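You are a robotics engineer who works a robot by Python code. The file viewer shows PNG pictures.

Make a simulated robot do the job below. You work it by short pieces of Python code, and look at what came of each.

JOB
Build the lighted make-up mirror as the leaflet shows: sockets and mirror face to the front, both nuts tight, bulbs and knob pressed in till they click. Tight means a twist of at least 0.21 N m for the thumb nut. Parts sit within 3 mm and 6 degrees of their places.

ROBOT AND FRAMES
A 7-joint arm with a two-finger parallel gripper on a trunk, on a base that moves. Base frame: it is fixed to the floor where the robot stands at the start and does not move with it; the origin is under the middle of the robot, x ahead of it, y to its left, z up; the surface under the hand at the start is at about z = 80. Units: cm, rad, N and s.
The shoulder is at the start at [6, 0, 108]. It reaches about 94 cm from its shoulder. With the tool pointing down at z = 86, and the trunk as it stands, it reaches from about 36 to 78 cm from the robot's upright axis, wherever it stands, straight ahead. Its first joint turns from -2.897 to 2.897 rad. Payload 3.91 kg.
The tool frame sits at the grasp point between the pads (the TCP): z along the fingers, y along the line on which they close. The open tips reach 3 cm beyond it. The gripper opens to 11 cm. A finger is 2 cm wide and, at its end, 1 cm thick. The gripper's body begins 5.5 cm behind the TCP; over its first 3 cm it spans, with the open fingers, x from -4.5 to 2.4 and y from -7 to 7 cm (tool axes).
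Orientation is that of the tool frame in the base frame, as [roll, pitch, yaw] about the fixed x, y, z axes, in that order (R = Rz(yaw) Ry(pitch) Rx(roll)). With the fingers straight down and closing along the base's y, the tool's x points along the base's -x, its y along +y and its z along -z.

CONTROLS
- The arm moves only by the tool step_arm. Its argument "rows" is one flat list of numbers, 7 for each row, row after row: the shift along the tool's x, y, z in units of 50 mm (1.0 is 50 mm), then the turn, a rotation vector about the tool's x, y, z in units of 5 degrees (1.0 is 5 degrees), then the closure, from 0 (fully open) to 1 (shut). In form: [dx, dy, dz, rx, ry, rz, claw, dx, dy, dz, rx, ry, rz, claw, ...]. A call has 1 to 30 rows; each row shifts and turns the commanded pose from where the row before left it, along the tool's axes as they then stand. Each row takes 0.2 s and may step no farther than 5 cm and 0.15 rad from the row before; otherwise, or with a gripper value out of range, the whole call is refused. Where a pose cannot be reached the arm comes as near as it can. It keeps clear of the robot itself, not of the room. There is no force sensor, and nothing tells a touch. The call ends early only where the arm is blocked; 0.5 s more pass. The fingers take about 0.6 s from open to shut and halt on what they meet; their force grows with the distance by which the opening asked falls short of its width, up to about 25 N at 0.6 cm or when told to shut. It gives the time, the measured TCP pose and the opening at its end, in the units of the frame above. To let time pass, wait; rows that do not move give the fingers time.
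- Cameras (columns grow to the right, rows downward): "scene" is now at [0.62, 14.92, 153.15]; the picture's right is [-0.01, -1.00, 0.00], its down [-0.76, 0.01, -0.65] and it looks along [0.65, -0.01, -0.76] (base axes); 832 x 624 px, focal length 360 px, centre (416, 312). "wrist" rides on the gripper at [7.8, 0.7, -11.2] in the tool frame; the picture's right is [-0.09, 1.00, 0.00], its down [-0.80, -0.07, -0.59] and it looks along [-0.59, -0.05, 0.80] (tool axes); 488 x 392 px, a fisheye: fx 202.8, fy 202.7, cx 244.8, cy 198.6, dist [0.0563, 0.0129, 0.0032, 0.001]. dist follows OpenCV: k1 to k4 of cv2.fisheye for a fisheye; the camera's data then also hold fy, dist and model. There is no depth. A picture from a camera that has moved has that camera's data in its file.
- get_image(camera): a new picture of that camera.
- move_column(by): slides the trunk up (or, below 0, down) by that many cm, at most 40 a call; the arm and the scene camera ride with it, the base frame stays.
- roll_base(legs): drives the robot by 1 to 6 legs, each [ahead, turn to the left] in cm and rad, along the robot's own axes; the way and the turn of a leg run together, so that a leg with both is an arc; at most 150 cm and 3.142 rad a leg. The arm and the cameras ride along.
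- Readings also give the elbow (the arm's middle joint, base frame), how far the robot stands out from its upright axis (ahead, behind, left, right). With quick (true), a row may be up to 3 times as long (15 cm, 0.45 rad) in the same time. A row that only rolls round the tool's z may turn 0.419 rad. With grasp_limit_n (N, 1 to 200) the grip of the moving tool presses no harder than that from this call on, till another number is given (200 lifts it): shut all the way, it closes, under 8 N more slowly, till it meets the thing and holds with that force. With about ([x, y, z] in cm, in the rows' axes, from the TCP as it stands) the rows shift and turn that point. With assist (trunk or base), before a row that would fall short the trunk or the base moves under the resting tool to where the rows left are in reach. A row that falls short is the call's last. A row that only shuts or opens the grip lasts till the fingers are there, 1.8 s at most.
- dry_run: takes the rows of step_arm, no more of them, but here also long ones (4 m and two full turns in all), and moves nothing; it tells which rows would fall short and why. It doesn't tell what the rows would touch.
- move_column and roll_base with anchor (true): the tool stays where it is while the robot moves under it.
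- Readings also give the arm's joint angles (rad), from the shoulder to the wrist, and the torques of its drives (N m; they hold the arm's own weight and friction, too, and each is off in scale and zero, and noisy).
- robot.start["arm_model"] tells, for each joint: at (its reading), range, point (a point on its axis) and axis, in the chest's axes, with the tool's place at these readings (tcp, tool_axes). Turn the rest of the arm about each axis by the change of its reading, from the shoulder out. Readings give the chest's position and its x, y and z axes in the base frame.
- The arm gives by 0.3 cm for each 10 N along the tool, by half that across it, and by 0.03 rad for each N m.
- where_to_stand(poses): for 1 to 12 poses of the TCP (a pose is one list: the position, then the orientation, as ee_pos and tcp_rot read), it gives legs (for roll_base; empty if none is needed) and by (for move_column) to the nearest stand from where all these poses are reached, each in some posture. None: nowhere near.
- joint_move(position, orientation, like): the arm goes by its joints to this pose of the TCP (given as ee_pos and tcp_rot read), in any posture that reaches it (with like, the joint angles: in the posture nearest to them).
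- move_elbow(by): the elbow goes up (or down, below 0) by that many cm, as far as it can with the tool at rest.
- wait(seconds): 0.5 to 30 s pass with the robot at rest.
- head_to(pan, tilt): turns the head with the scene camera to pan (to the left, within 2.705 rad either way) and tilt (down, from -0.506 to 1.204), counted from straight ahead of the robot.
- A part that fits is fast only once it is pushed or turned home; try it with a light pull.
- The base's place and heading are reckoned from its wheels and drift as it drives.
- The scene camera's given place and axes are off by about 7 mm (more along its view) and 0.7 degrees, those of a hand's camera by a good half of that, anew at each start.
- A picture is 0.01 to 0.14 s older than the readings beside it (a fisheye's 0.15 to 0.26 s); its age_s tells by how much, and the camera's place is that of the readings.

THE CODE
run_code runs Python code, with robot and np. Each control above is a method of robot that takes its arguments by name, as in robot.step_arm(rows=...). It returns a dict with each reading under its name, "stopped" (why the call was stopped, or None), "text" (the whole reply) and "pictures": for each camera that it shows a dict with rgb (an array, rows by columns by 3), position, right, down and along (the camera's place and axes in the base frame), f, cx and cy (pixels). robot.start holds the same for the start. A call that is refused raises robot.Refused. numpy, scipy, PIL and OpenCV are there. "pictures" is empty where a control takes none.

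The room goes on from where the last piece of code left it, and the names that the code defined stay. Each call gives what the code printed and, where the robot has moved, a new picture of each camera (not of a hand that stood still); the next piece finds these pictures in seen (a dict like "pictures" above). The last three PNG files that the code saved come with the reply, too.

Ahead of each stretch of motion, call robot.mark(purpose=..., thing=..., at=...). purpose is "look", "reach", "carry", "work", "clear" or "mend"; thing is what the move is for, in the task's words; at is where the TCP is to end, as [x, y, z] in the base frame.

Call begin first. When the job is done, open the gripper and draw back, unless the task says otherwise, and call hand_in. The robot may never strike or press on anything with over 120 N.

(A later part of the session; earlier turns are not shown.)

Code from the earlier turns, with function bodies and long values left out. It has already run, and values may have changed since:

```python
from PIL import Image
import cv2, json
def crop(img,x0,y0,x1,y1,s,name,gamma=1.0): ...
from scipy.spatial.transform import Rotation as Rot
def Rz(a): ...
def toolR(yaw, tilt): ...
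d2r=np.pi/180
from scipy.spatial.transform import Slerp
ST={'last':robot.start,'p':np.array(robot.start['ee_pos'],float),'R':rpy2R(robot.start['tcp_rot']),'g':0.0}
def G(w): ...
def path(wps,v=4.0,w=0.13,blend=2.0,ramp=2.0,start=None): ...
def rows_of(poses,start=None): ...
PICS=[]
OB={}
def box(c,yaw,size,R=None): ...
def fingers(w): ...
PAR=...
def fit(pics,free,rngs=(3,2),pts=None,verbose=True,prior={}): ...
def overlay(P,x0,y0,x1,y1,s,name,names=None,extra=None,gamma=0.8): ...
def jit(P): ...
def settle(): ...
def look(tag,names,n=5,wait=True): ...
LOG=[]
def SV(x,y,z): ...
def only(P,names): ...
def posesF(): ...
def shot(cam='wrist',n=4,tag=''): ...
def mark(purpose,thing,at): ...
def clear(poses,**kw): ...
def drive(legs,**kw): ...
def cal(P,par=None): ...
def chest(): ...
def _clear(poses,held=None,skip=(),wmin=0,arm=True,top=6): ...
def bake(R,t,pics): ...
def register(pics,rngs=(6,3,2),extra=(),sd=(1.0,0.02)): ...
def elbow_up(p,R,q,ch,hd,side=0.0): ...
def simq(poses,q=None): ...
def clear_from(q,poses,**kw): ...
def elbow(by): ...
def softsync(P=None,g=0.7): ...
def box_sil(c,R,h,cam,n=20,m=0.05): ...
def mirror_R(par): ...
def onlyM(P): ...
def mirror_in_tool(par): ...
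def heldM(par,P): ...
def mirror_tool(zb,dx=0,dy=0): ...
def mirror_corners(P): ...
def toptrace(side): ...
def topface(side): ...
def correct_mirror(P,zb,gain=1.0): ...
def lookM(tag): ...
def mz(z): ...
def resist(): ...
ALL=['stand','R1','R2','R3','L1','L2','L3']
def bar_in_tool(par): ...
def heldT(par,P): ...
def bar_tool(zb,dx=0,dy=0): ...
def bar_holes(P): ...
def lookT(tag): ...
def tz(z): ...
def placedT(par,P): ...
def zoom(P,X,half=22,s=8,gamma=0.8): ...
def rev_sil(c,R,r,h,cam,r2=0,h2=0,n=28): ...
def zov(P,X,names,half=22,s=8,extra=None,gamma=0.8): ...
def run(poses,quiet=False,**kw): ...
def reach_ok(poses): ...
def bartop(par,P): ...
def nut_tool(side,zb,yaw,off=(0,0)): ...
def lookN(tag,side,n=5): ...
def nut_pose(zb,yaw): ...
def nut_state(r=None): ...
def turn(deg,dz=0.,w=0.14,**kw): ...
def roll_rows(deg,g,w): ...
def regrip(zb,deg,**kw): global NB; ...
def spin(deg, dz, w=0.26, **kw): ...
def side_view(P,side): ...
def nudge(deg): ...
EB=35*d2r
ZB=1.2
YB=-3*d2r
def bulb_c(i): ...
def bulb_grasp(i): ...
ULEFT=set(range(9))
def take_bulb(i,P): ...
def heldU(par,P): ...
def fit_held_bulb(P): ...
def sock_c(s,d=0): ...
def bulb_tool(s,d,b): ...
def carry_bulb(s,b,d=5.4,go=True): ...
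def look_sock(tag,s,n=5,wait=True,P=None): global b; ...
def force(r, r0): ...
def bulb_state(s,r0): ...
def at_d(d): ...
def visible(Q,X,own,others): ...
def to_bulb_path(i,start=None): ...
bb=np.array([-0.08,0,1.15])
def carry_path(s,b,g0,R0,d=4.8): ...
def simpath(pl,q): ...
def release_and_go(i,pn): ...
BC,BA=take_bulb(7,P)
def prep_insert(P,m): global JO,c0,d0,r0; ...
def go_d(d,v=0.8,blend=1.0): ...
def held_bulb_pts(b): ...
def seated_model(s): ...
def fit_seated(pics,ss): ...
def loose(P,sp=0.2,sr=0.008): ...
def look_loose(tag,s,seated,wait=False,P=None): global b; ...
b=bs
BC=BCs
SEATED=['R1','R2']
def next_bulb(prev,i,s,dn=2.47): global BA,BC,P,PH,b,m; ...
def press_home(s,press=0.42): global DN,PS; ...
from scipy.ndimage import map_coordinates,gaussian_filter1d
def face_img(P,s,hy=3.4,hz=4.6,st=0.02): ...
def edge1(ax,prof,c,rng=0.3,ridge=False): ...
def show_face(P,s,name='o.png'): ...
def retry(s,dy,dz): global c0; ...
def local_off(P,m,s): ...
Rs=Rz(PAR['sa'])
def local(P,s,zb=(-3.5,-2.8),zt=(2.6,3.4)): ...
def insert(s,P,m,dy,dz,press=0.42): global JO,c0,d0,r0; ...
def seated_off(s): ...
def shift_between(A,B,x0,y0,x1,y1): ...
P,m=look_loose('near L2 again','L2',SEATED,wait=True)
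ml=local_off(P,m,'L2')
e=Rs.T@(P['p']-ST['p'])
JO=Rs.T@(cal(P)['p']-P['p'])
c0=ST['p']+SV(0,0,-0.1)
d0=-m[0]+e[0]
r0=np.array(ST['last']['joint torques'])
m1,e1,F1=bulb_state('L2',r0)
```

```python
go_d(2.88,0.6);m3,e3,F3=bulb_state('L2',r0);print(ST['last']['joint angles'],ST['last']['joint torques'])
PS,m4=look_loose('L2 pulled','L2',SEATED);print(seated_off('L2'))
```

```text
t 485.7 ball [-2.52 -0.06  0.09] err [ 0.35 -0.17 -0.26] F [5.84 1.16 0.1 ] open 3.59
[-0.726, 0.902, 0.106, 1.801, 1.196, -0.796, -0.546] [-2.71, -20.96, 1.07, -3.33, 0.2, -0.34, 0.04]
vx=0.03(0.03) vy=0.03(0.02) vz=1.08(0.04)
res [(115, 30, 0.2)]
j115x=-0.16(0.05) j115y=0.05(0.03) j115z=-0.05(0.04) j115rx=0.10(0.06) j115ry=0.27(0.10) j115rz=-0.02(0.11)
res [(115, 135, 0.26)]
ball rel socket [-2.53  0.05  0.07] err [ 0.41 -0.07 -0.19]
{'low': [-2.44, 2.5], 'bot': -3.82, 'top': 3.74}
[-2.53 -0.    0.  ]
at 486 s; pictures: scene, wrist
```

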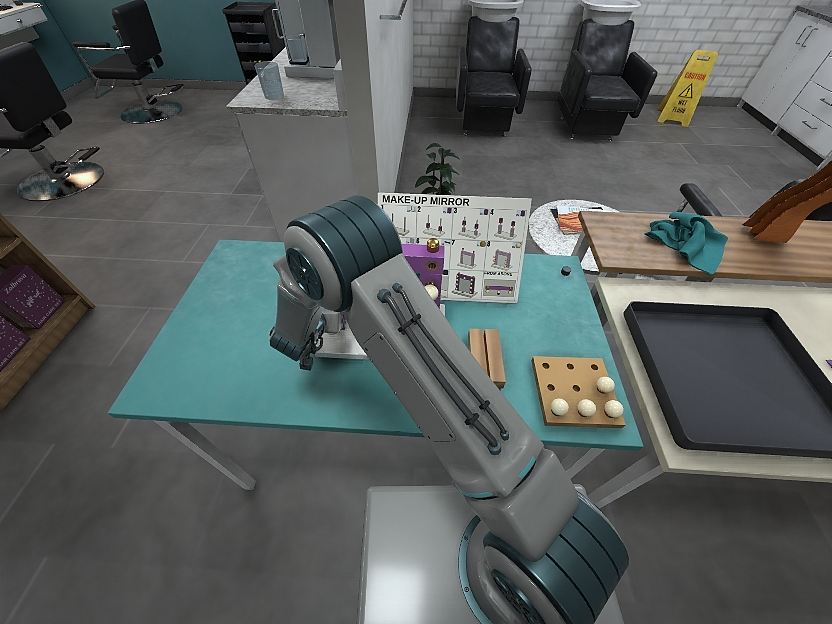

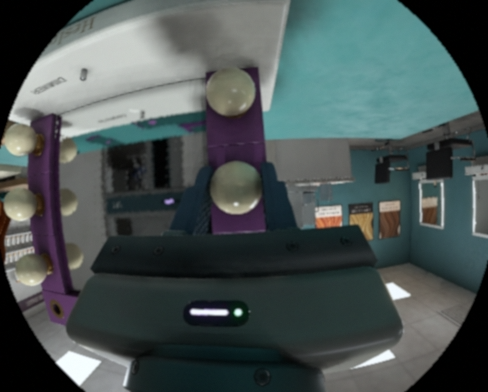

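```python
def to_bulb_path(i,start=None,mx=50.0):
    p0,R0,g0=start or (ST['p'],ST['R'],G(4.8))
    gU,RU=bulb_grasp(i);h=gU+[0,0,5]
    p1=p0-R0[:,2]*2.0+SV(-0.8,0,0);p2=p0+SV(-5.0,0,2.0)
    mid=np.array([mx,0.55*gU[1]+0.45*p0[1],max(96,0.5*(p0[2]+94))])
    return path([(p1,R0,G(4.8),0.6),(p2,toolR(PAR['sa'],50*d2r),None),(mid,toolR(PAR['sa'],10*d2r),None),(h+[0,0,3],RU,G(4.6)),(h,RU,G(4.6),0.6)],v=4.4,w=0.14,start=(p0,R0,G(4.8)))
def carry_path(s,b,g0,R0,d=4.15,mx=49.5,off=(0,0)):
    p,R=bulb_tool(s,d,b);p=p+SV(0,*off);pb=p+SV(-2.6,0,0)
    mid=np.array([mx,0.55*g0[1]+0.45*p[1],max(96,0.5*(p[2]+94))])
    return path([(g0+[0,0,2.2],None,None,0.3),(g0+[0,0,7],None,None,0.8),(mid,toolR(PAR['sa'],10*d2r),None),(pb+SV(-0.6,-0.6,0.5),R,None),(p+SV(-1.2,0,0),R,None,0.5),(p,R,None,0.25)],v=4.4,w=0.14,start=(g0,R0,1.0))
OB['b_L2']=box(sock_c('L2',2.5),PAR['sa'],[3.8,3.8,3.8])
pl=to_bulb_path(5);clear(pl[2:],top=5)
gU,RU=bulb_grasp(5);pl2=carry_path('L3',bb,gU,RU);clear(pl+pl2[3:],held=None,top=1);clear(pl2[3:],held=held_bulb_pts(bb),wmin=3.7,top=6)
```

```text
19 rows; nearest: 0.9 fing-b_L2@0 | 1.2 fing-u5@18 | 3.5 fing-u2@18 | 3.6 fing-u1@18 | 4.1 fing-b_R2@4 ; arm (10.5, 'wrist', 'b_R3', 7)
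   ik end [ 0.11  1.21 -0.79  1.45  0.41  1.24 -0.87  0.  ] worst err 0.0 margin [2.14 0.85 1.76 0.22 1.57 0.75 2.1 ] elbow [ 46.37   2.22 126.89]
41 rows; nearest: 0.4 fing-b_L2@1 ; arm (10.5, 'wrist', 'b_R3', 9)
   ik end [-0.86  0.73 -0.03  1.87  1.38 -0.71 -0.66  0.  ] worst err 0.0 margin [1.99 0.85 1.76 0.2  1.49 0.75 2.1 ] elbow [ 28.91  30.04 142.  ]
20 rows; nearest: 0.5 held-L3@19 | 0.6 held-u5@0 | 2.1 fing-L3@19 | 2.1 fing-u5@0 | 2.1 held-mirror@19 | 2.5 held-postL@19 ; arm (12.6, 'wrist', 'b_R3', 9)
   ik end [-1.06  0.75 -0.29  1.87  1.44 -0.56 -0.62  0.  ] worst err 0.0 margin [1.78 0.93 1.86 0.2  1.42 0.81 2.19] elbow [ 25.36  33.24 141.5 ]
at 486 s; pictures: none, as the robot has not moved
```

```python
def next_bulb(prev,i,s,dn,off=(0,0),mx=49.5):
    global BC,BA,b,P,m,PH
    OB['b_'+prev]=box(sock_c(prev,2.5),PAR['sa'],[3.8,3.8,3.8])
    if prev not in SEATED: SEATED.append(prev)
    PH=P=release_and_go(i,at_d(dn));assert np.linalg.norm(cal(P)['p']-P['p'])<0.3
    BC,BA=take_bulb(i,P);b=BC.copy();assert abs(b[0])<0.4 and abs(b[2]-ZB)<0.5
    pl=carry_path(s,b+[0.04,-0.05,-0.1],ST['p'].copy(),ST['R'],off=off,mx=mx);clear(pl[3:],held=held_bulb_pts(b),wmin=3.7,top=5)
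    mark('carry','bulb',pl[-1][0]);run(pl)
    P,m=look_loose('front of '+s,s,SEATED,wait=True)
next_bulb('L2',5,'L3',2.5,off=(0.05,0.12))
ml=local_off(P,m,'L3');print('local',ml)
Image.fromarray(show_face(P,'L3')).save('o.png')
```

```text
19 rows; nearest: 0.5 fing-b_L2@0 | 1.2 fing-u5@18 | 3.5 fing-u2@18 | 3.6 fing-u1@18 | 3.9 fing-b_R2@4 ; arm (10.4, 'wrist', 'b_R3', 6)
   ik end [ 0.1   1.22 -0.8   1.45  0.42  1.25 -0.88  0.  ] worst err 0.0 margin [2.14 0.84 1.75 0.22 1.57 0.75 2.09] elbow [ 46.36   2.3  126.78]
[0.117, 1.211, -0.778, 1.438, 0.396, 1.248, -0.862] 4.55
j116x=-0.02(0.02) j116y=-0.03(0.02) j116z=-0.02(0.02) j116rx=-0.08(0.05) j116ry=0.02(0.05) j116rz=0.03(0.06)
res [(116, 80, 0.09)]
err [ 0.07 -0.01 -0.05] cal [-0.02 -0.05 -0.02]
bulb 5 in tool before/after closing [-0.    0.13  1.23] [-0.02  0.12  1.2 ] open 3.61 tilt err [-0.02  0.07  0.02]
20 rows; nearest: 0.4 held-L3@19 | 2.0 fing-L3@19 | 2.1 held-mirror@19 | 2.4 held-postL@19 | 2.7 fing-mirror@19 ; arm (12.6, 'wrist', 'b_R3', 9)
   ik end [-0.99  0.73 -0.2   1.87  1.43 -0.61 -0.65  0.  ] worst err 0.0 margin [1.85 0.9  1.79 0.2  1.43 0.79 2.14] elbow [ 26.48  31.9  141.71]
t 498.7 stopped None pos [ 60.35  44.18 102.3 ] err [-0.09  0.01 -0.14] rot err deg [ 0.17  0.21 -0.24] open 3.59 
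   q [-0.986, 0.735, -0.195, 1.868, 1.426, -0.609, -0.644] tau [-0.2, -20.46, -2.8, -5.82, -0.39, -0.69, -0.02] chest [4.04, 9.31, 115.98] elbow [26.65, 32.26, 141.87]
vx=0.01(0.03) vy=0.02(0.02) vz=1.12(0.04)
res [(117, 30, 0.14)]
j117x=-0.12(0.05) j117y=0.05(0.04) j117z=-0.10(0.04) j117rx=-0.02(0.05) j117ry=0.16(0.10) j117rz=0.09(0.12)
res [(117, 161, 0.26)]
ball rel socket [-4.3   0.04 -0.14] err [-0.05 -0.01 -0.11]
{'low': [-2.46, 2.52], 'bot': -3.86, 'top': 3.68}
local [-4.3  -0.01 -0.16]
at 499 s; pictures: scene, wrist, o.png
```

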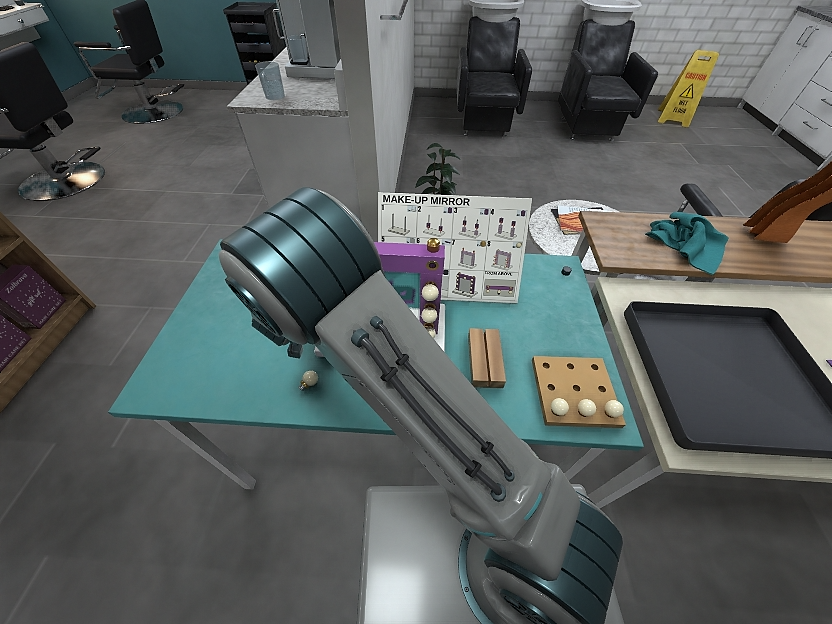

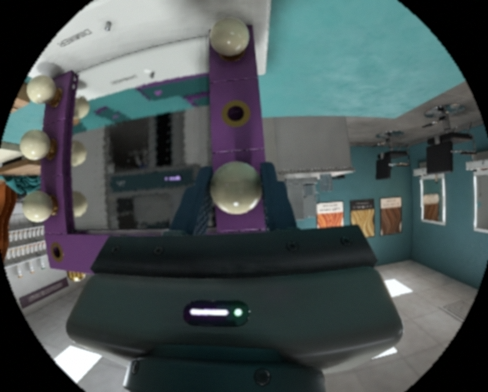

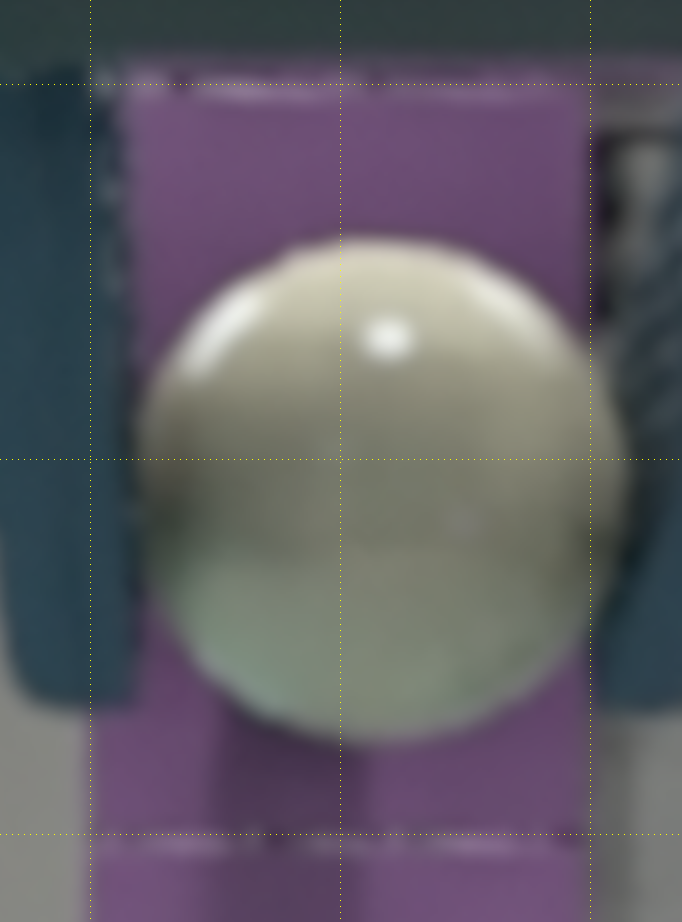

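```python
SEATED.remove('L2');OB.pop('b_L2')
for r in LOG[-7:]: print(r['clock'],r['ee_pos'],r['tcp_rot'],r['opening'],r['joint torques'],r['stopped'])
S3=shot('scene',6,'fallen bulb');crop(S3['rgb'],280,350,340,405,12,'s.png',gamma=0.75)
A=zoom(P,sock_c('L2',0),half=26,s=12,gamma=0.65);B=zoom(P,sock_c('L1',1.5),half=26,s=12,gamma=0.65);Image.fromarray(np.hstack([A,B])).save('o.png')
crop(P['rgb'],5,60,115,290,5,'r.png',gamma=0.7)
```

```text
484.7 [62.39, 43.52, 94.87] [3.141, 0.951, 3.054] 3.59 [5.35, -24.52, -4.93, -11.28, -1.58, -1.84, -0.11] None
485.7 [62.38, 43.52, 94.86] [3.14, 0.958, 3.056] 3.59 [-2.71, -20.96, 1.07, -3.33, 0.2, -0.34, 0.04] None
486.8 [62.33, 43.52, 94.89] [3.141, 0.958, 3.056] 4.83 [0.05, -22.87, -0.41, -4.85, -0.34, -0.74, 0.0] None
491.5 [47.15, -23.53, 90.19] [-3.141, -0.615, 3.078] 4.55 [-0.6, -23.51, -7.4, -3.81, -0.44, 0.42, 0.0] None
493.2 [47.13, -23.56, 85.26] [-3.141, -0.612, 3.078] 4.55 [-0.08, -23.93, -6.66, -3.42, -0.42, 0.46, -0.06] None
493.8 [47.1, -23.55, 85.25] [-3.141, -0.612, 3.078] 3.61 [-0.11, -23.46, -7.03, -3.26, -0.46, 0.48, -0.08] None
498.7 [60.55, 43.81, 102.21] [3.137, 0.956, 3.043] 3.59 [-0.2, -20.46, -2.8, -5.82, -0.39, -0.69, -0.02] None
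117 cm/px 0.101; 117 cm/px 0.115;
at 499 s; pictures: s.png, o.png, r.png
```

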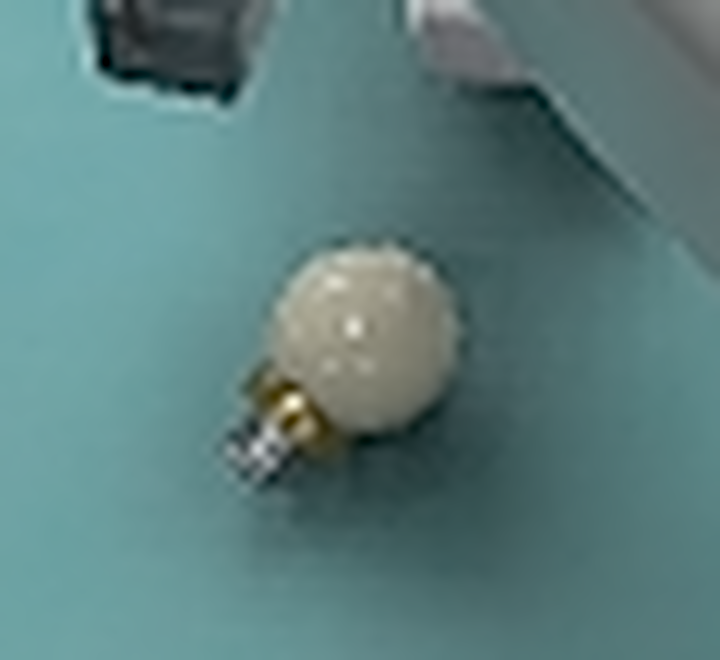

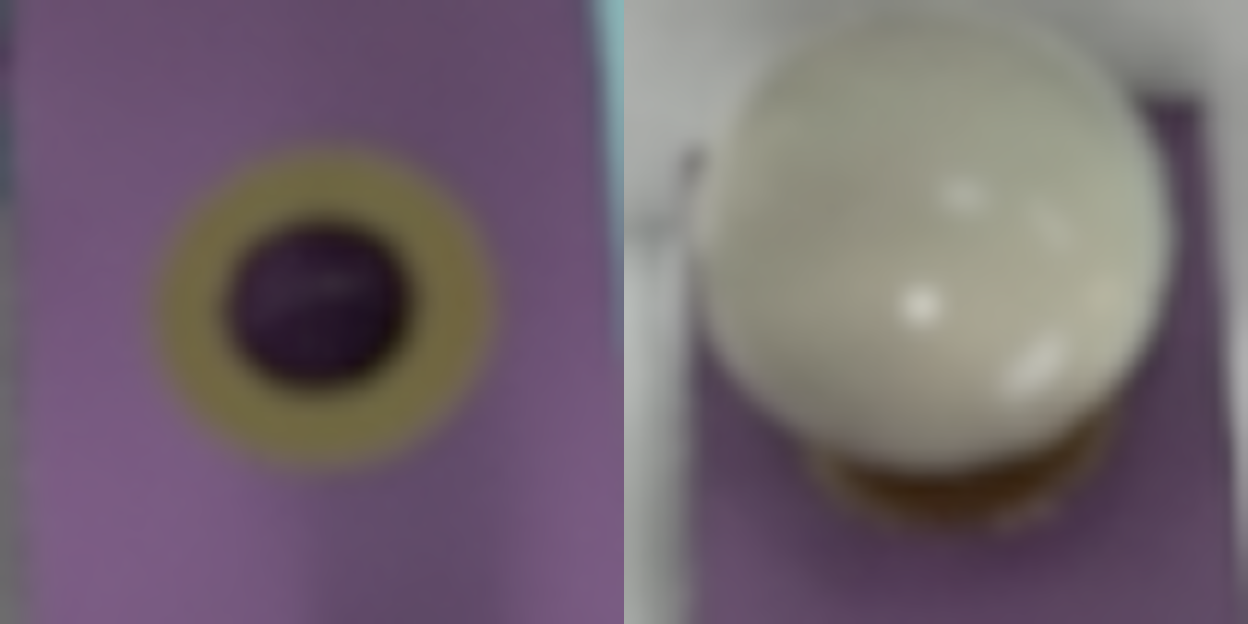

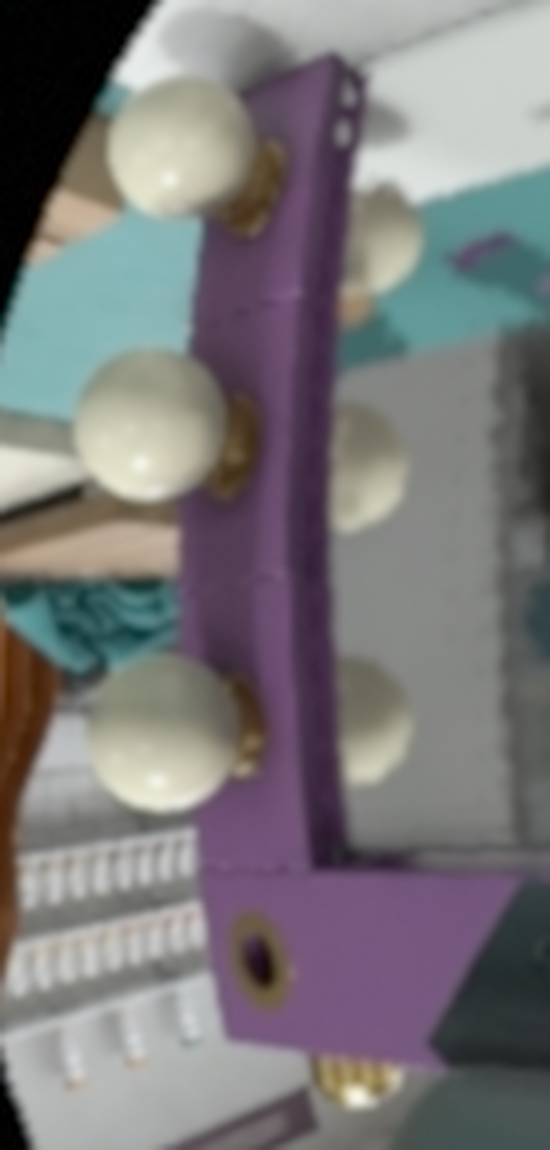

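```python
def fine(pl,start,n=10,tau=0.0):
    out=[];pp=start
    for q in pl:
        sl=Slerp([0,1],Rot.from_matrix([pp[1],q[1]]))
        for t in np.arange(1,n+1)/n: out.append((pp[0]+(q[0]-pp[0])*t,sl(t).as_matrix(),q[2]))
        pp=q
    if tau:
        k=int(tau/0.2*n);Ps=np.array([start[0]]*k+[o[0] for o in out]);Ps=np.array([Ps[i:i+k+1].mean(0) for i in range(len(out))])
        out=[(Ps[i],out[max(0,i-k//2)][1],out[i][2]) for i in range(len(out))]
    return out
def ball_gap(pl,start,c,tau=0.0,w=4.8):
    g=[np.linalg.norm(fingers(w)@R.T+p-c,axis=1).min()-1.88 for p,R,_ in fine(pl[:6],start,tau=tau)];return round(min(g[8:]),2),int(np.argmin(g[8:])+8)
def old_path(i,st,mx,dz):
    p0,R0,g0=st;gU,RU=bulb_grasp(i);h=gU+[0,0,5];p1=p0-R0[:,2]*2.0+SV(-0.8,0,0);p2=p0+SV(-5.0,0,dz);mid=np.array([mx,0.55*gU[1]+0.45*p0[1],max(96,0.5*(p0[2]+94))])
    return path([(p1,R0,G(4.8),0.6),(p2,toolR(PAR['sa'],50*d2r),None),(mid,toolR(PAR['sa'],10*d2r),None),(h+[0,0,3],RU,G(4.6)),(h,RU,G(4.6),0.6)],v=4.4,w=0.14,start=st)
print(len(fingers(4.8)),fingers(4.8).min(0),fingers(4.8).max(0))
for s,i,mx,dz,bq in (('R1',7,53.5,2.5,[-0.08,0.04,1.15]),('R2',8,53.5,2.5,[0,0.03,1.22]),('R3',3,53.5,2.5,[0.11,0.04,1.0]),('L1',4,53.5,2.5,[0.03,0.02,1.11]),('L2',5,50,2.0,[0.03,0.03,1.08])):
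    p,R=bulb_tool(s,2.5,np.array(bq));st=(p,R,G(4.8));pl=old_path(i,st,mx,dz);print(s,[ball_gap(pl,st,sock_c(s,2.5),tau) for tau in(0,0.2,0.4)])
```

```text
360 [-1.  -4.4 -5.5] [1.  4.4 3. ]
R1 [(np.float64(0.41), 15), (np.float64(0.37), 23), (np.float64(0.22), 28)]
R2 [(np.float64(0.39), 15), (np.float64(0.35), 23), (np.float64(0.16), 28)]
R3 [(np.float64(0.35), 23), (np.float64(0.34), 27), (np.float64(0.14), 34)]
L1 [(np.float64(0.43), 16), (np.float64(0.36), 24), (np.float64(0.2), 28)]
L2 [(np.float64(0.28), 22), (np.float64(0.24), 26), (np.float64(0.07), 31)]
at 499 s; pictures: none, as the robot has not moved
```

```python
pt=ST['p']+SV(0.15,0,-7.5+0.2);R=ST['R']
pl=path([(ST['p']+SV(-1.0,0,-2),R,1.0),(pt+SV(-1.4,0,0),R,1.0),(pt,R,1.0,0.35)],v=3,blend=1.5);clear(pl,held=held_bulb_pts(b),wmin=3.7,top=4)
mark('mend','bulb',pt);run(pl)
P,m=look_loose('front of L2 (2nd bulb)','L2',SEATED,wait=True);ml=local_off(P,m,'L2');print('local',ml)
Image.fromarray(show_face(P,'L2')).save('o.png')
```

```text
6 rows; nearest: 0.3 held-L2@5 | 0.8 held-L3@0 | 1.8 fing-L2@5 | 2.0 held-mirror@5 ; arm (13.4, 'wrist', 'L3', 5)
   ik end [-0.98  0.9  -0.19  1.83  1.27 -0.63 -0.43  0.  ] worst err 0.0 margin [1.86 1.16 2.37 0.68 1.46 1.36 2.39] elbow [ 28.8   35.04 136.95]
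t 500.7 stopped None pos [60.64 44.   94.95] err [ 0.04 -0.16 -0.19] rot err deg [ 0.17  0.21 -0.24] open 3.57 
   q [-0.972, 0.895, -0.183, 1.834, 1.272, -0.634, -0.431] tau [-0.3, -22.4, -2.89, -4.87, -0.26, -0.74, 0.02] chest [4.04, 9.31, 115.98] elbow [29.06, 34.83, 136.85]
vx=-0.12(0.03) vy=0.02(0.02) vz=1.14(0.04)
res [(119, 30, 0.09)]
j119x=-0.15(0.05) j119y=0.10(0.04) j119z=-0.07(0.05) j119rx=0.05(0.06) j119ry=0.06(0.10) j119rz=0.03(0.11)
res [(119, 127, 0.17)]
ball rel socket [-4.03 -0.01  0.14] err [ 0.02 -0.09 -0.18]
{'low': [-2.46, 2.54], 'bot': -3.82, 'top': 3.74}
local [-4.03 -0.07  0.07]
at 501 s; pictures: scene, wrist, o.png
```

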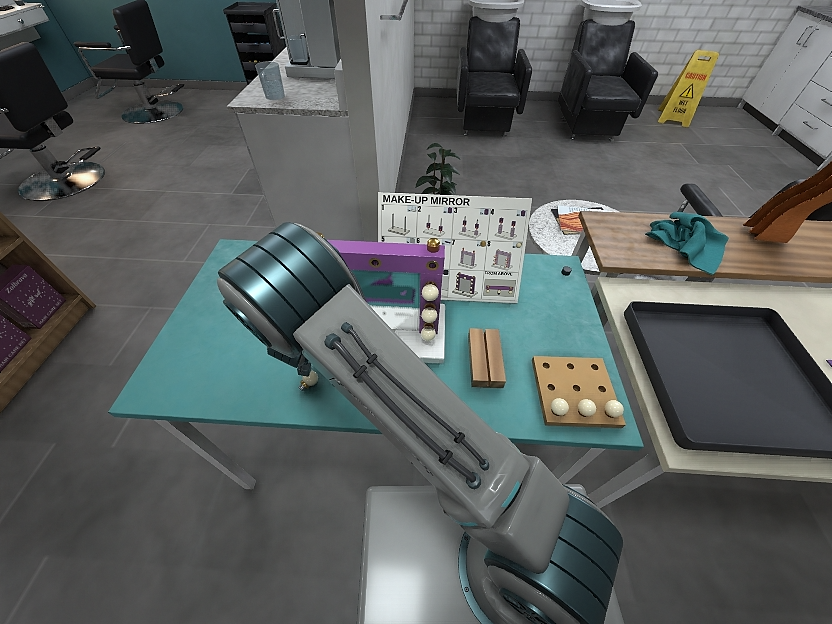

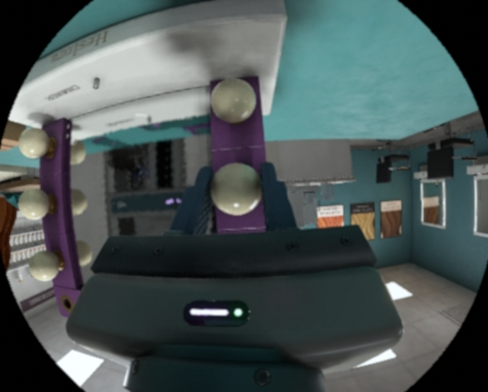

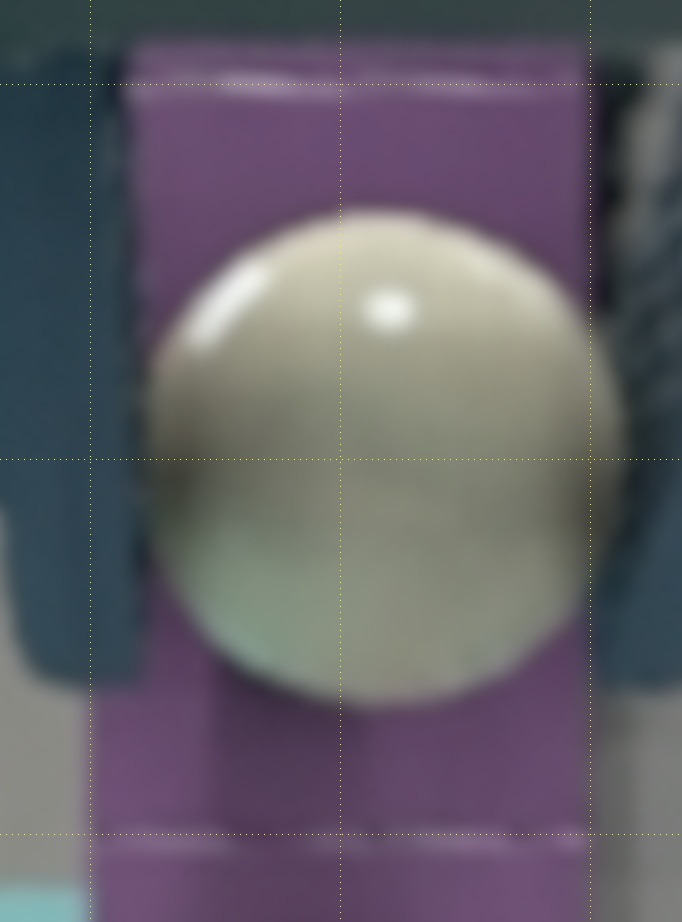

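```python
Pa=PICS[117];Pb=PICS[119]
for nm,bx in (('led',(180,298,255,328)),('screwR',(282,238,302,255)),('screwL',(108,243,168,258)),('fingR',(262,160,300,200)),('fingL',(178,165,208,200)),('ball',(218,168,256,208))):
    print(nm,shift_between(Pa,Pb,*bx),shift_between(PICS[115],Pa,*bx),shift_between(PICS[112],Pa,*bx))
def cr(P): 
    a=cv2.resize(P['rgb'][140:250,165:310].astype(np.float32),None,fx=4.6,fy=4.6,interpolation=cv2.INTER_CUBIC);return (255*(np.clip(a,0,255)/255)**0.65).astype(np.uint8)
Image.fromarray(np.hstack([cr(Pa),cr(Pb)])).save('o.png')
```

```text
led [-0.03  0.    1.  ] [0.01 0.   1.  ] [0.03 0.   1.  ]
screwR [-0.   -0.33  0.95] [-0.01  0.25  0.96] [0.05 0.37 0.95]
screwL [-0.02 -0.19  0.97] [0.01 0.11 0.95] [0.08 0.21 0.95]
fingR [-0.2   0.15  0.96] [-0.15 -0.13  0.96] [-0.21 -0.21  0.96]
fingL [-2.19  1.5   0.36] [  5.48 -21.39   0.82] [  5.14 -20.64   0.75]
ball [-0.02  0.93  0.98] [ 0.26 -0.78  0.94] [ 0.17 -0.62  0.97]
at 501 s; pictures: o.png
```

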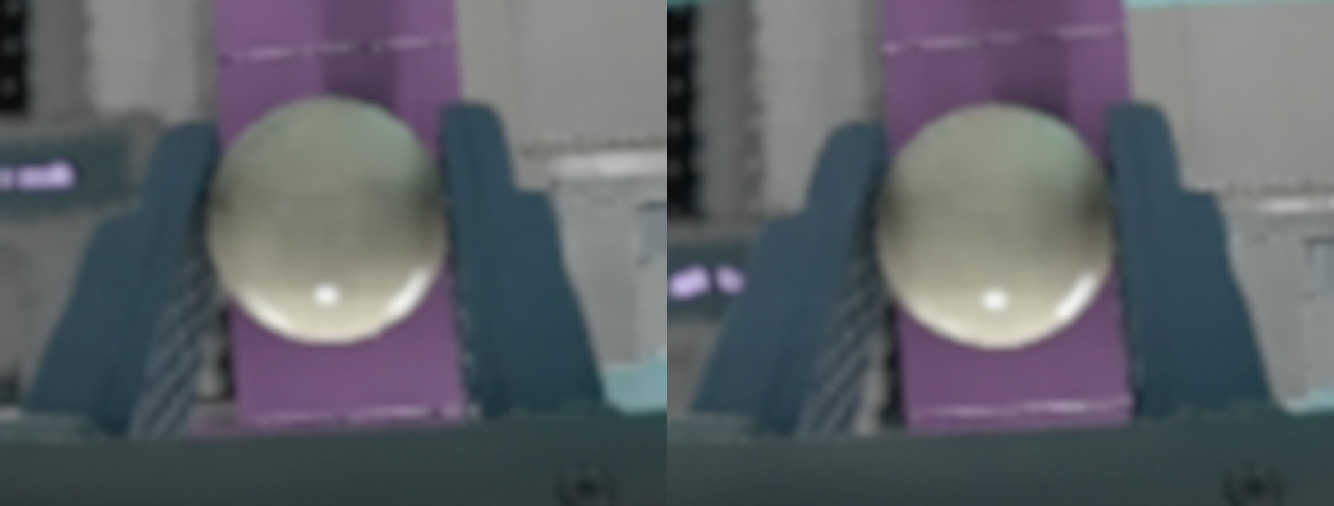

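```python
import matplotlib
matplotlib.use('Agg')
import matplotlib.pyplot as plt
fig,ax=plt.subplots(2,1,figsize=(9,9))
for i,s in ((106,'L2'),(107,'L2'),(108,'L2'),(112,'L2'),(110,'L2'),(115,'L2'),(117,'L3'),(119,'L2')):
    ys,zs,im=face_img(PICS[i],s,hz=6);
    for a,(z0,z1) in zip(ax,((-3.5,-3.0),(-5.6,-4.3))):
        pr=im[(zs>z0)&(zs<z1)].mean(0).mean(1);k=abs(ys)<2.3;a.plot(ys[k],pr[k]/np.percentile(pr[k],90),label=str(i))
for a in ax:a.legend();a.grid()
plt.savefig('o.png',dpi=90);plt.close()
def sf(P,s):
    ys,zs,im=face_img(P,s,hy=3,hz=6,st=0.03);return (255*(np.clip(im*1.6,0,255)/255)**0.8).astype(np.uint8)[::-1,::-1][150:]
Image.fromarray(np.vstack([np.hstack([sf(PICS[i],s) for i,s in l]) for l in (((106,'L2'),(107,'L2'),(108,'L2'),(112,'L2'),(110,'L2')),((115,'L2'),(117,'L3'),(119,'L2'),(102,'L1'),(103,'L1')))])).save('s.png')
```

```text
Traceback (most recent call last):
  File "code141", line 1, in <module>
    import matplotlib
ModuleNotFoundError: No module named 'matplotlib'
at 501 s; pictures: none, as the robot has not moved
```

```python
def sf(P,s):
    ys,zs,im=face_img(P,s,hy=3,hz=6.3,st=0.024);g=im.mean(2);k=abs(ys)<2.2;ref=np.percentile(g[(zs<-2.9)&(zs>-3.5)][:,k],85)
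    a=np.clip((g/ref-0.5)/0.7,0,1)[::-1,::-1][300:];a=(255*a).astype(np.uint8);a=np.dstack([a]*3).copy();a[::6,len(ys)//2]=(255,255,0);cv2.putText(a,'%d %s'%(P['id'],s),(5,20),0,0.6,(255,0,0),2);return a
Image.fromarray(np.vstack([np.hstack([sf(PICS[i],s) for i,s in l]) for l in (((106,'L2'),(107,'L2'),(108,'L2'),(112,'L2'),(110,'L2')),((115,'L2'),(117,'L3'),(119,'L2'),(102,'L1'),(103,'L1')),((95,'R2'),(96,'R2'),(98,'R3'),(99,'R3'),(100,'R3')))])).save('s.png')
```

```text
at 501 s; pictures: s.png
```

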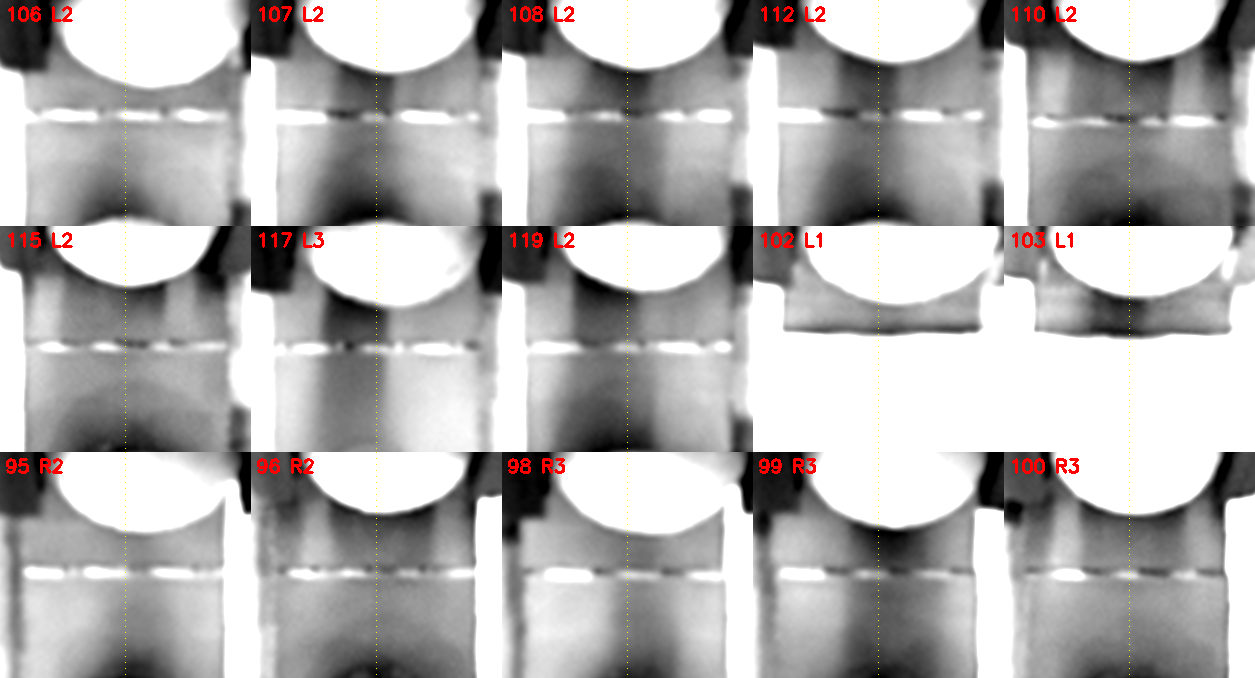

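```python
def shadow(P,s,z=(-3.5,-2.9)):
    ys,zs,im=face_img(P,s);g=gaussian_filter1d(im[(zs>z[0])&(zs<z[1])].mean(0).mean(1),3);d=np.gradient(g)
    k=np.where((ys>-1.7)&(ys<0.3))[0];a=ys[k[np.argmin(d[k])]];k=np.where((ys>0.3)&(ys<1.8))[0];c=ys[k[np.argmax(d[k])]];return round((a+c)/2,2),round(c-a,2)
print([(i,shadow(PICS[i],s)) for i,s in((107,'L2'),(112,'L2'),(108,'L2'),(115,'L2'),(117,'L3'),(119,'L2'))])
cb=ST['p']+ST['R']@b+SV(0,0.05,-0.03);R=Rz(-4.6*d2r)@ST['R'];pt=cb-R@b
mark('work','bulb',pt);run(path([(pt+SV(-0.25,0,0),R,1.0),(pt,R,1.0,0.3)],v=1,w=0.05,blend=1.0))
P,m=look_loose('L2 yawed','L2',SEATED,wait=True);ml=local_off(P,m,'L2');print('local',ml,'shadow',shadow(P,'L2'))
Image.fromarray(show_face(P,'L2')).save('o.png')
```

```text
[(107, (np.float64(0.32), np.float64(1.48))), (112, (np.float64(0.26), np.float64(1.44))), (108, (np.float64(0.33), np.float64(1.74))), (115, (np.float64(0.32), np.float64(2.52))), (117, (np.float64(0.51), np.float64(1.58))), (119, (np.float64(0.51), np.float64(1.62)))]
t 502.4 stopped None pos [60.68 44.19 94.92] err [ 0.07 -0.09 -0.19] rot err deg [0.13 0.27 0.26] open 3.57 
   q [-0.981, 0.909, -0.176, 1.791, 1.415, -0.663, -0.515] tau [0.04, -22.24, -2.76, -4.84, -0.33, -0.73, 0.01] chest [4.05, 9.3, 115.98] elbow [28.9, 35.13, 136.23]
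vx=-0.12(0.03) vy=0.03(0.02) vz=1.15(0.04)
res [(120, 30, 0.1)]
j120x=-0.15(0.05) j120y=0.06(0.04) j120z=-0.07(0.05) j120rx=-0.01(0.07) j120ry=0.09(0.11) j120rz=-0.00(0.11)
res [(120, 118, 0.19)]
ball rel socket [-4.    0.1   0.16] err [ 0.04 -0.   -0.12]
{'low': [-2.46, 2.52], 'bot': -3.86, 'top': 3.72}
local [-4.    0.05  0.12] shadow (np.float64(0.44), np.float64(1.52))
at 503 s; pictures: scene, wrist, o.png
```

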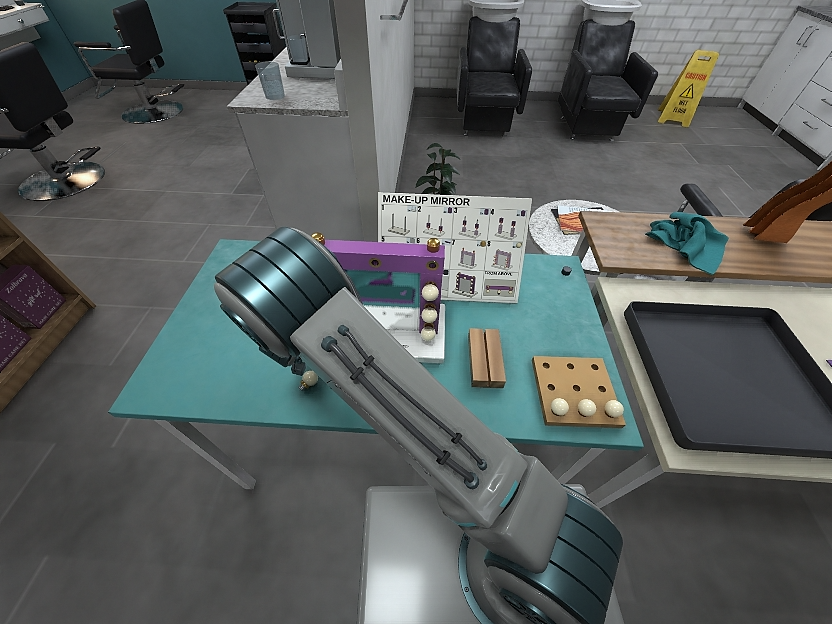

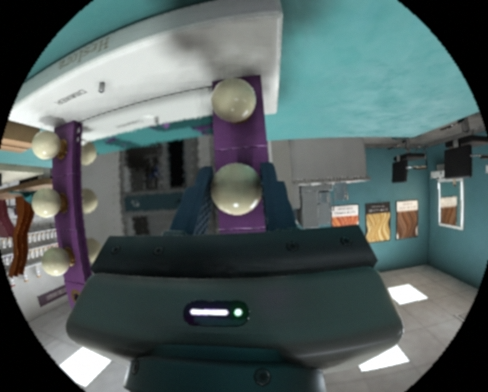

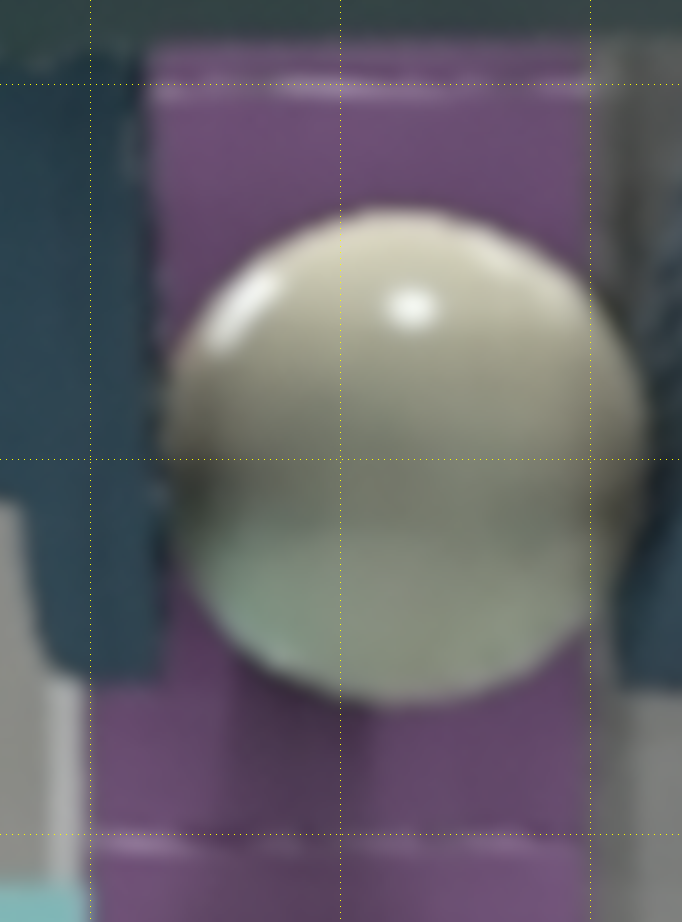

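```python
def insert(s,P,m,dy,dz,dyaw=0,press=0.55):
    global r0,c0,d0,JO
    e=Rs.T@(P['p']-ST['p']);R=Rz(dyaw*d2r)@ST['R']
    JO=Rs.T@(cal(P)['p']-P['p']);c0=ST['p']+ST['R']@b-R@b+SV(0,dy,dz);d0=-m[0]+e[0];r0=np.array(ST['last']['joint torques'])
    mark('work','bulb',at_d(2.5))
    run(path([(at_d(min(3.9,d0)),R,1.0,0.4),(at_d(3.25),None,1.0,0.7)],v=0.7,w=0.03,blend=0.8),quiet=True);m1,e1,F1=bulb_state(s,r0)
    if m1[0]<-3.47 and F1[0]<-3.0: print('caught at the rim');return False
    return press_home(s,press)
ok=insert('L2',P,m,-0.08,-0.07,-0.8);print(ok)
if ok: print(seated_off('L2'),shadow(PS,'L2'))
```

```text
t 504.1 ball [-3.32 -0.09  0.16] err [-0.07 -0.11 -0.06] F [-0.49 -0.01  2.21] open 3.57
t 505.1 ball [-2.55 -0.05  0.13] err [-0.6  -0.06 -0.08] F [-10.73  -2.26   2.23] open 3.58
t 505.9 ball [-2.54 -0.04  0.12] err [ 0.36 -0.04 -0.1 ] F [ 4.99  2.63 -0.43] open 3.58
vx=-0.12(0.03) vy=0.03(0.02) vz=1.15(0.04)
res [(121, 30, 0.09)]
j121x=-0.15(0.05) j121y=0.08(0.03) j121z=-0.06(0.05) j121rx=-0.00(0.07) j121ry=0.17(0.11) j121rz=-0.06(0.11)
res [(121, 113, 0.17)]
ball rel socket [-2.62  0.04  0.09] err [ 0.3 -0.  -0.1]
True
{'low': [-2.48, 2.6], 'bot': -3.86, 'top': 3.72}
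[-2.62 -0.04  0.05] (np.float64(0.16), np.float64(2.56))
at 506 s; pictures: scene, wrist
```

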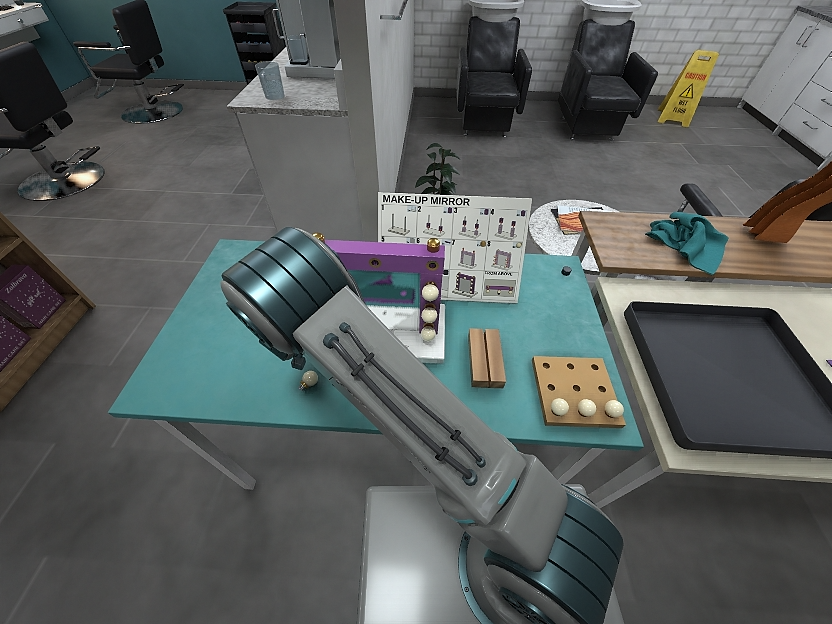

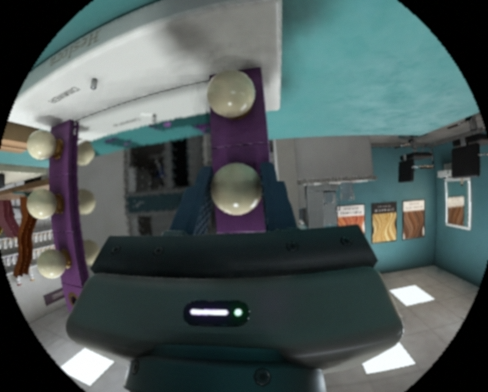

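```python
WO=6.2
def release(s):
    pn=at_d(DN);R0=ST['R'];mark('clear','bulb',pn)
    run([(pn,R0,1.0),(pn,R0,G(WO)),(pn,R0,G(WO))],quiet=True);print('open',ST['last']['opening'])
    Pr=look('released '+s,ALL,n=4,wait=False);Q=only(Pr,['hU']);Q['occ']=[];fit([Q],['vx','vy','vz'],prior={'vx':(b[0],0.3),'vy':(b[1],0.3),'vz':(b[2],0.3)});print('was',b)
    OB['b_'+s]=box(sock_c(s,2.55),PAR['sa'],[3.8,3.8,3.8])
    if s not in SEATED: SEATED.append(s)
    return Pr
def to_bulb_path(i,start=None,mx=50.0,back=6.5,up=2.5):
    p0,R0,g0=start or (ST['p'],ST['R'],G(WO))
    gU,RU=bulb_grasp(i);h=gU+[0,0,5]
    p1=p0+SV(-2.6,0,0.9);p2=p0+SV(-back,0,up)
    mid=np.array([mx,0.55*gU[1]+0.45*p0[1],max(96,0.5*(p0[2]+94))])
    return path([(p1,R0,G(WO),0.6),(p2,toolR(PAR['sa'],47*d2r),None,0.8),(mid,toolR(PAR['sa'],10*d2r),None),(h+[0,0,3],RU,G(4.6)),(h,RU,G(4.6),0.6)],v=4.4,w=0.14,start=(p0,R0,G(WO)))
def bulb_grasp(i):
    R=toolR(YB,-EB);return bulb_c(i)-R@[0,-0.07,ZB],R
Pr=release('L2')
pl=to_bulb_path(0);clear(pl[2:],top=5);st=(ST['p'],ST['R'],0);print([ball_gap(pl,st,sock_c('L2',2.55),tau,WO) for tau in(0,0.4)])
print(robot.dry_run(rows=[float(x) for x in rows_of(pl+[(bulb_grasp(0)[0],bulb_grasp(0)[1],G(4.6))]).ravel()])['text'][:600]) if False else None
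```

```text
open 6.2
vx=-0.07(0.03) vy=0.00(0.01) vz=1.10(0.04)
res [(122, 48, 0.09)]
was [-0.12  0.03  1.15]
17 rows; nearest: 1.1 fing-b_L2@0 | 1.2 fing-u0@16 | 1.5 fing-u1@16 | 5.1 fing-L2@0 | 5.4 body-b_R3@8 ; arm (9.9, 'wrist', 'b_R3', 8)
   ik end [-0.22  1.11 -0.85  1.89  0.55  1.08 -0.9   0.  ] worst err 0.0 margin [1.87 0.95 1.68 0.26 1.4  0.92 2.1 ] elbow [ 45.16  13.5  130.79]
[(np.float64(1.03), 16), (np.float64(1.0), 26)]
at 507 s; pictures: scene, wrist
```

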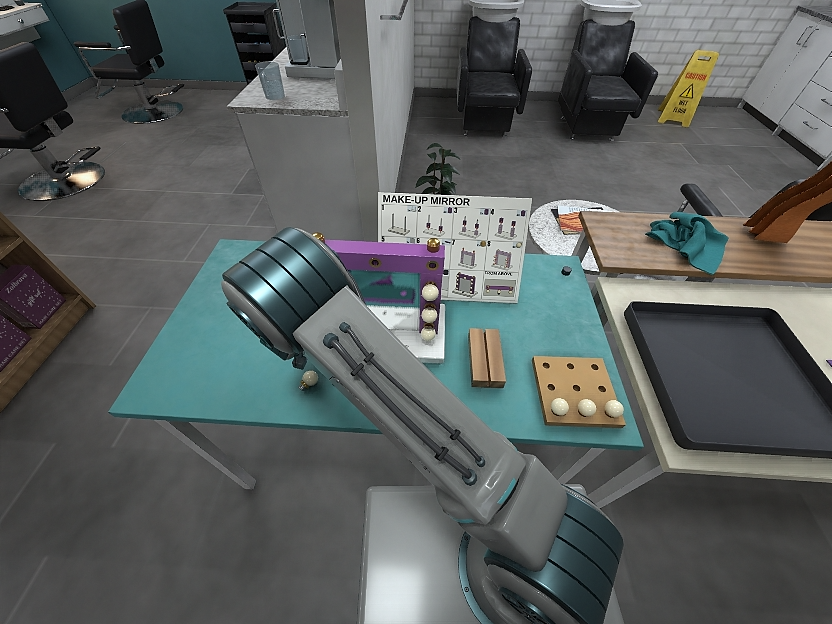

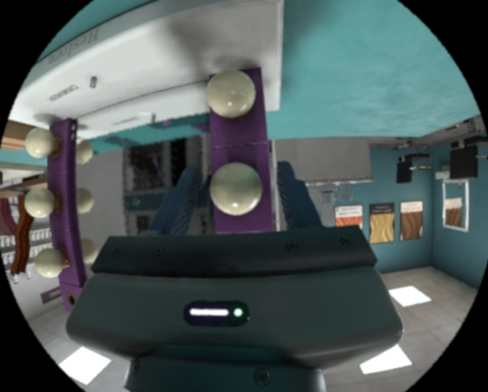

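```python
def go_to_bulb(i,**kw):
    pl=to_bulb_path(i,**kw);mark('reach','bulb',bulb_grasp(i)[0]);r=run(pl,quiet=True);print(r['joint angles'],r['opening'])
    P=look('hover u%d'%i,['u%d'%k for k in sorted(ULEFT)]);fit([P],jit(P),verbose=2);print('err',P['p']-ST['p'],'cal',cal(P)['p']-P['p']);return P
PH=go_to_bulb(0)
S4=shot('scene',8,'5 bulbs');crop(S4['rgb'],270,220,470,400,5,'s.png')
overlay(PH,130,110,370,260,4,'o.png')
```

```text
[-0.202, 1.105, -0.836, 1.888, 0.538, 1.08, -0.887] 4.58
j123x=-0.01(0.02) j123y=-0.03(0.02) j123z=0.00(0.03) j123rx=-0.05(0.05) j123ry=0.02(0.06) j123rz=-0.01(0.06)
res [(123, 47, 0.09)]
err [ 0.01  0.01 -0.08] cal [-0.01 -0.04  0.01]
at 512 s; pictures: scene, wrist, s.png, o.png
```

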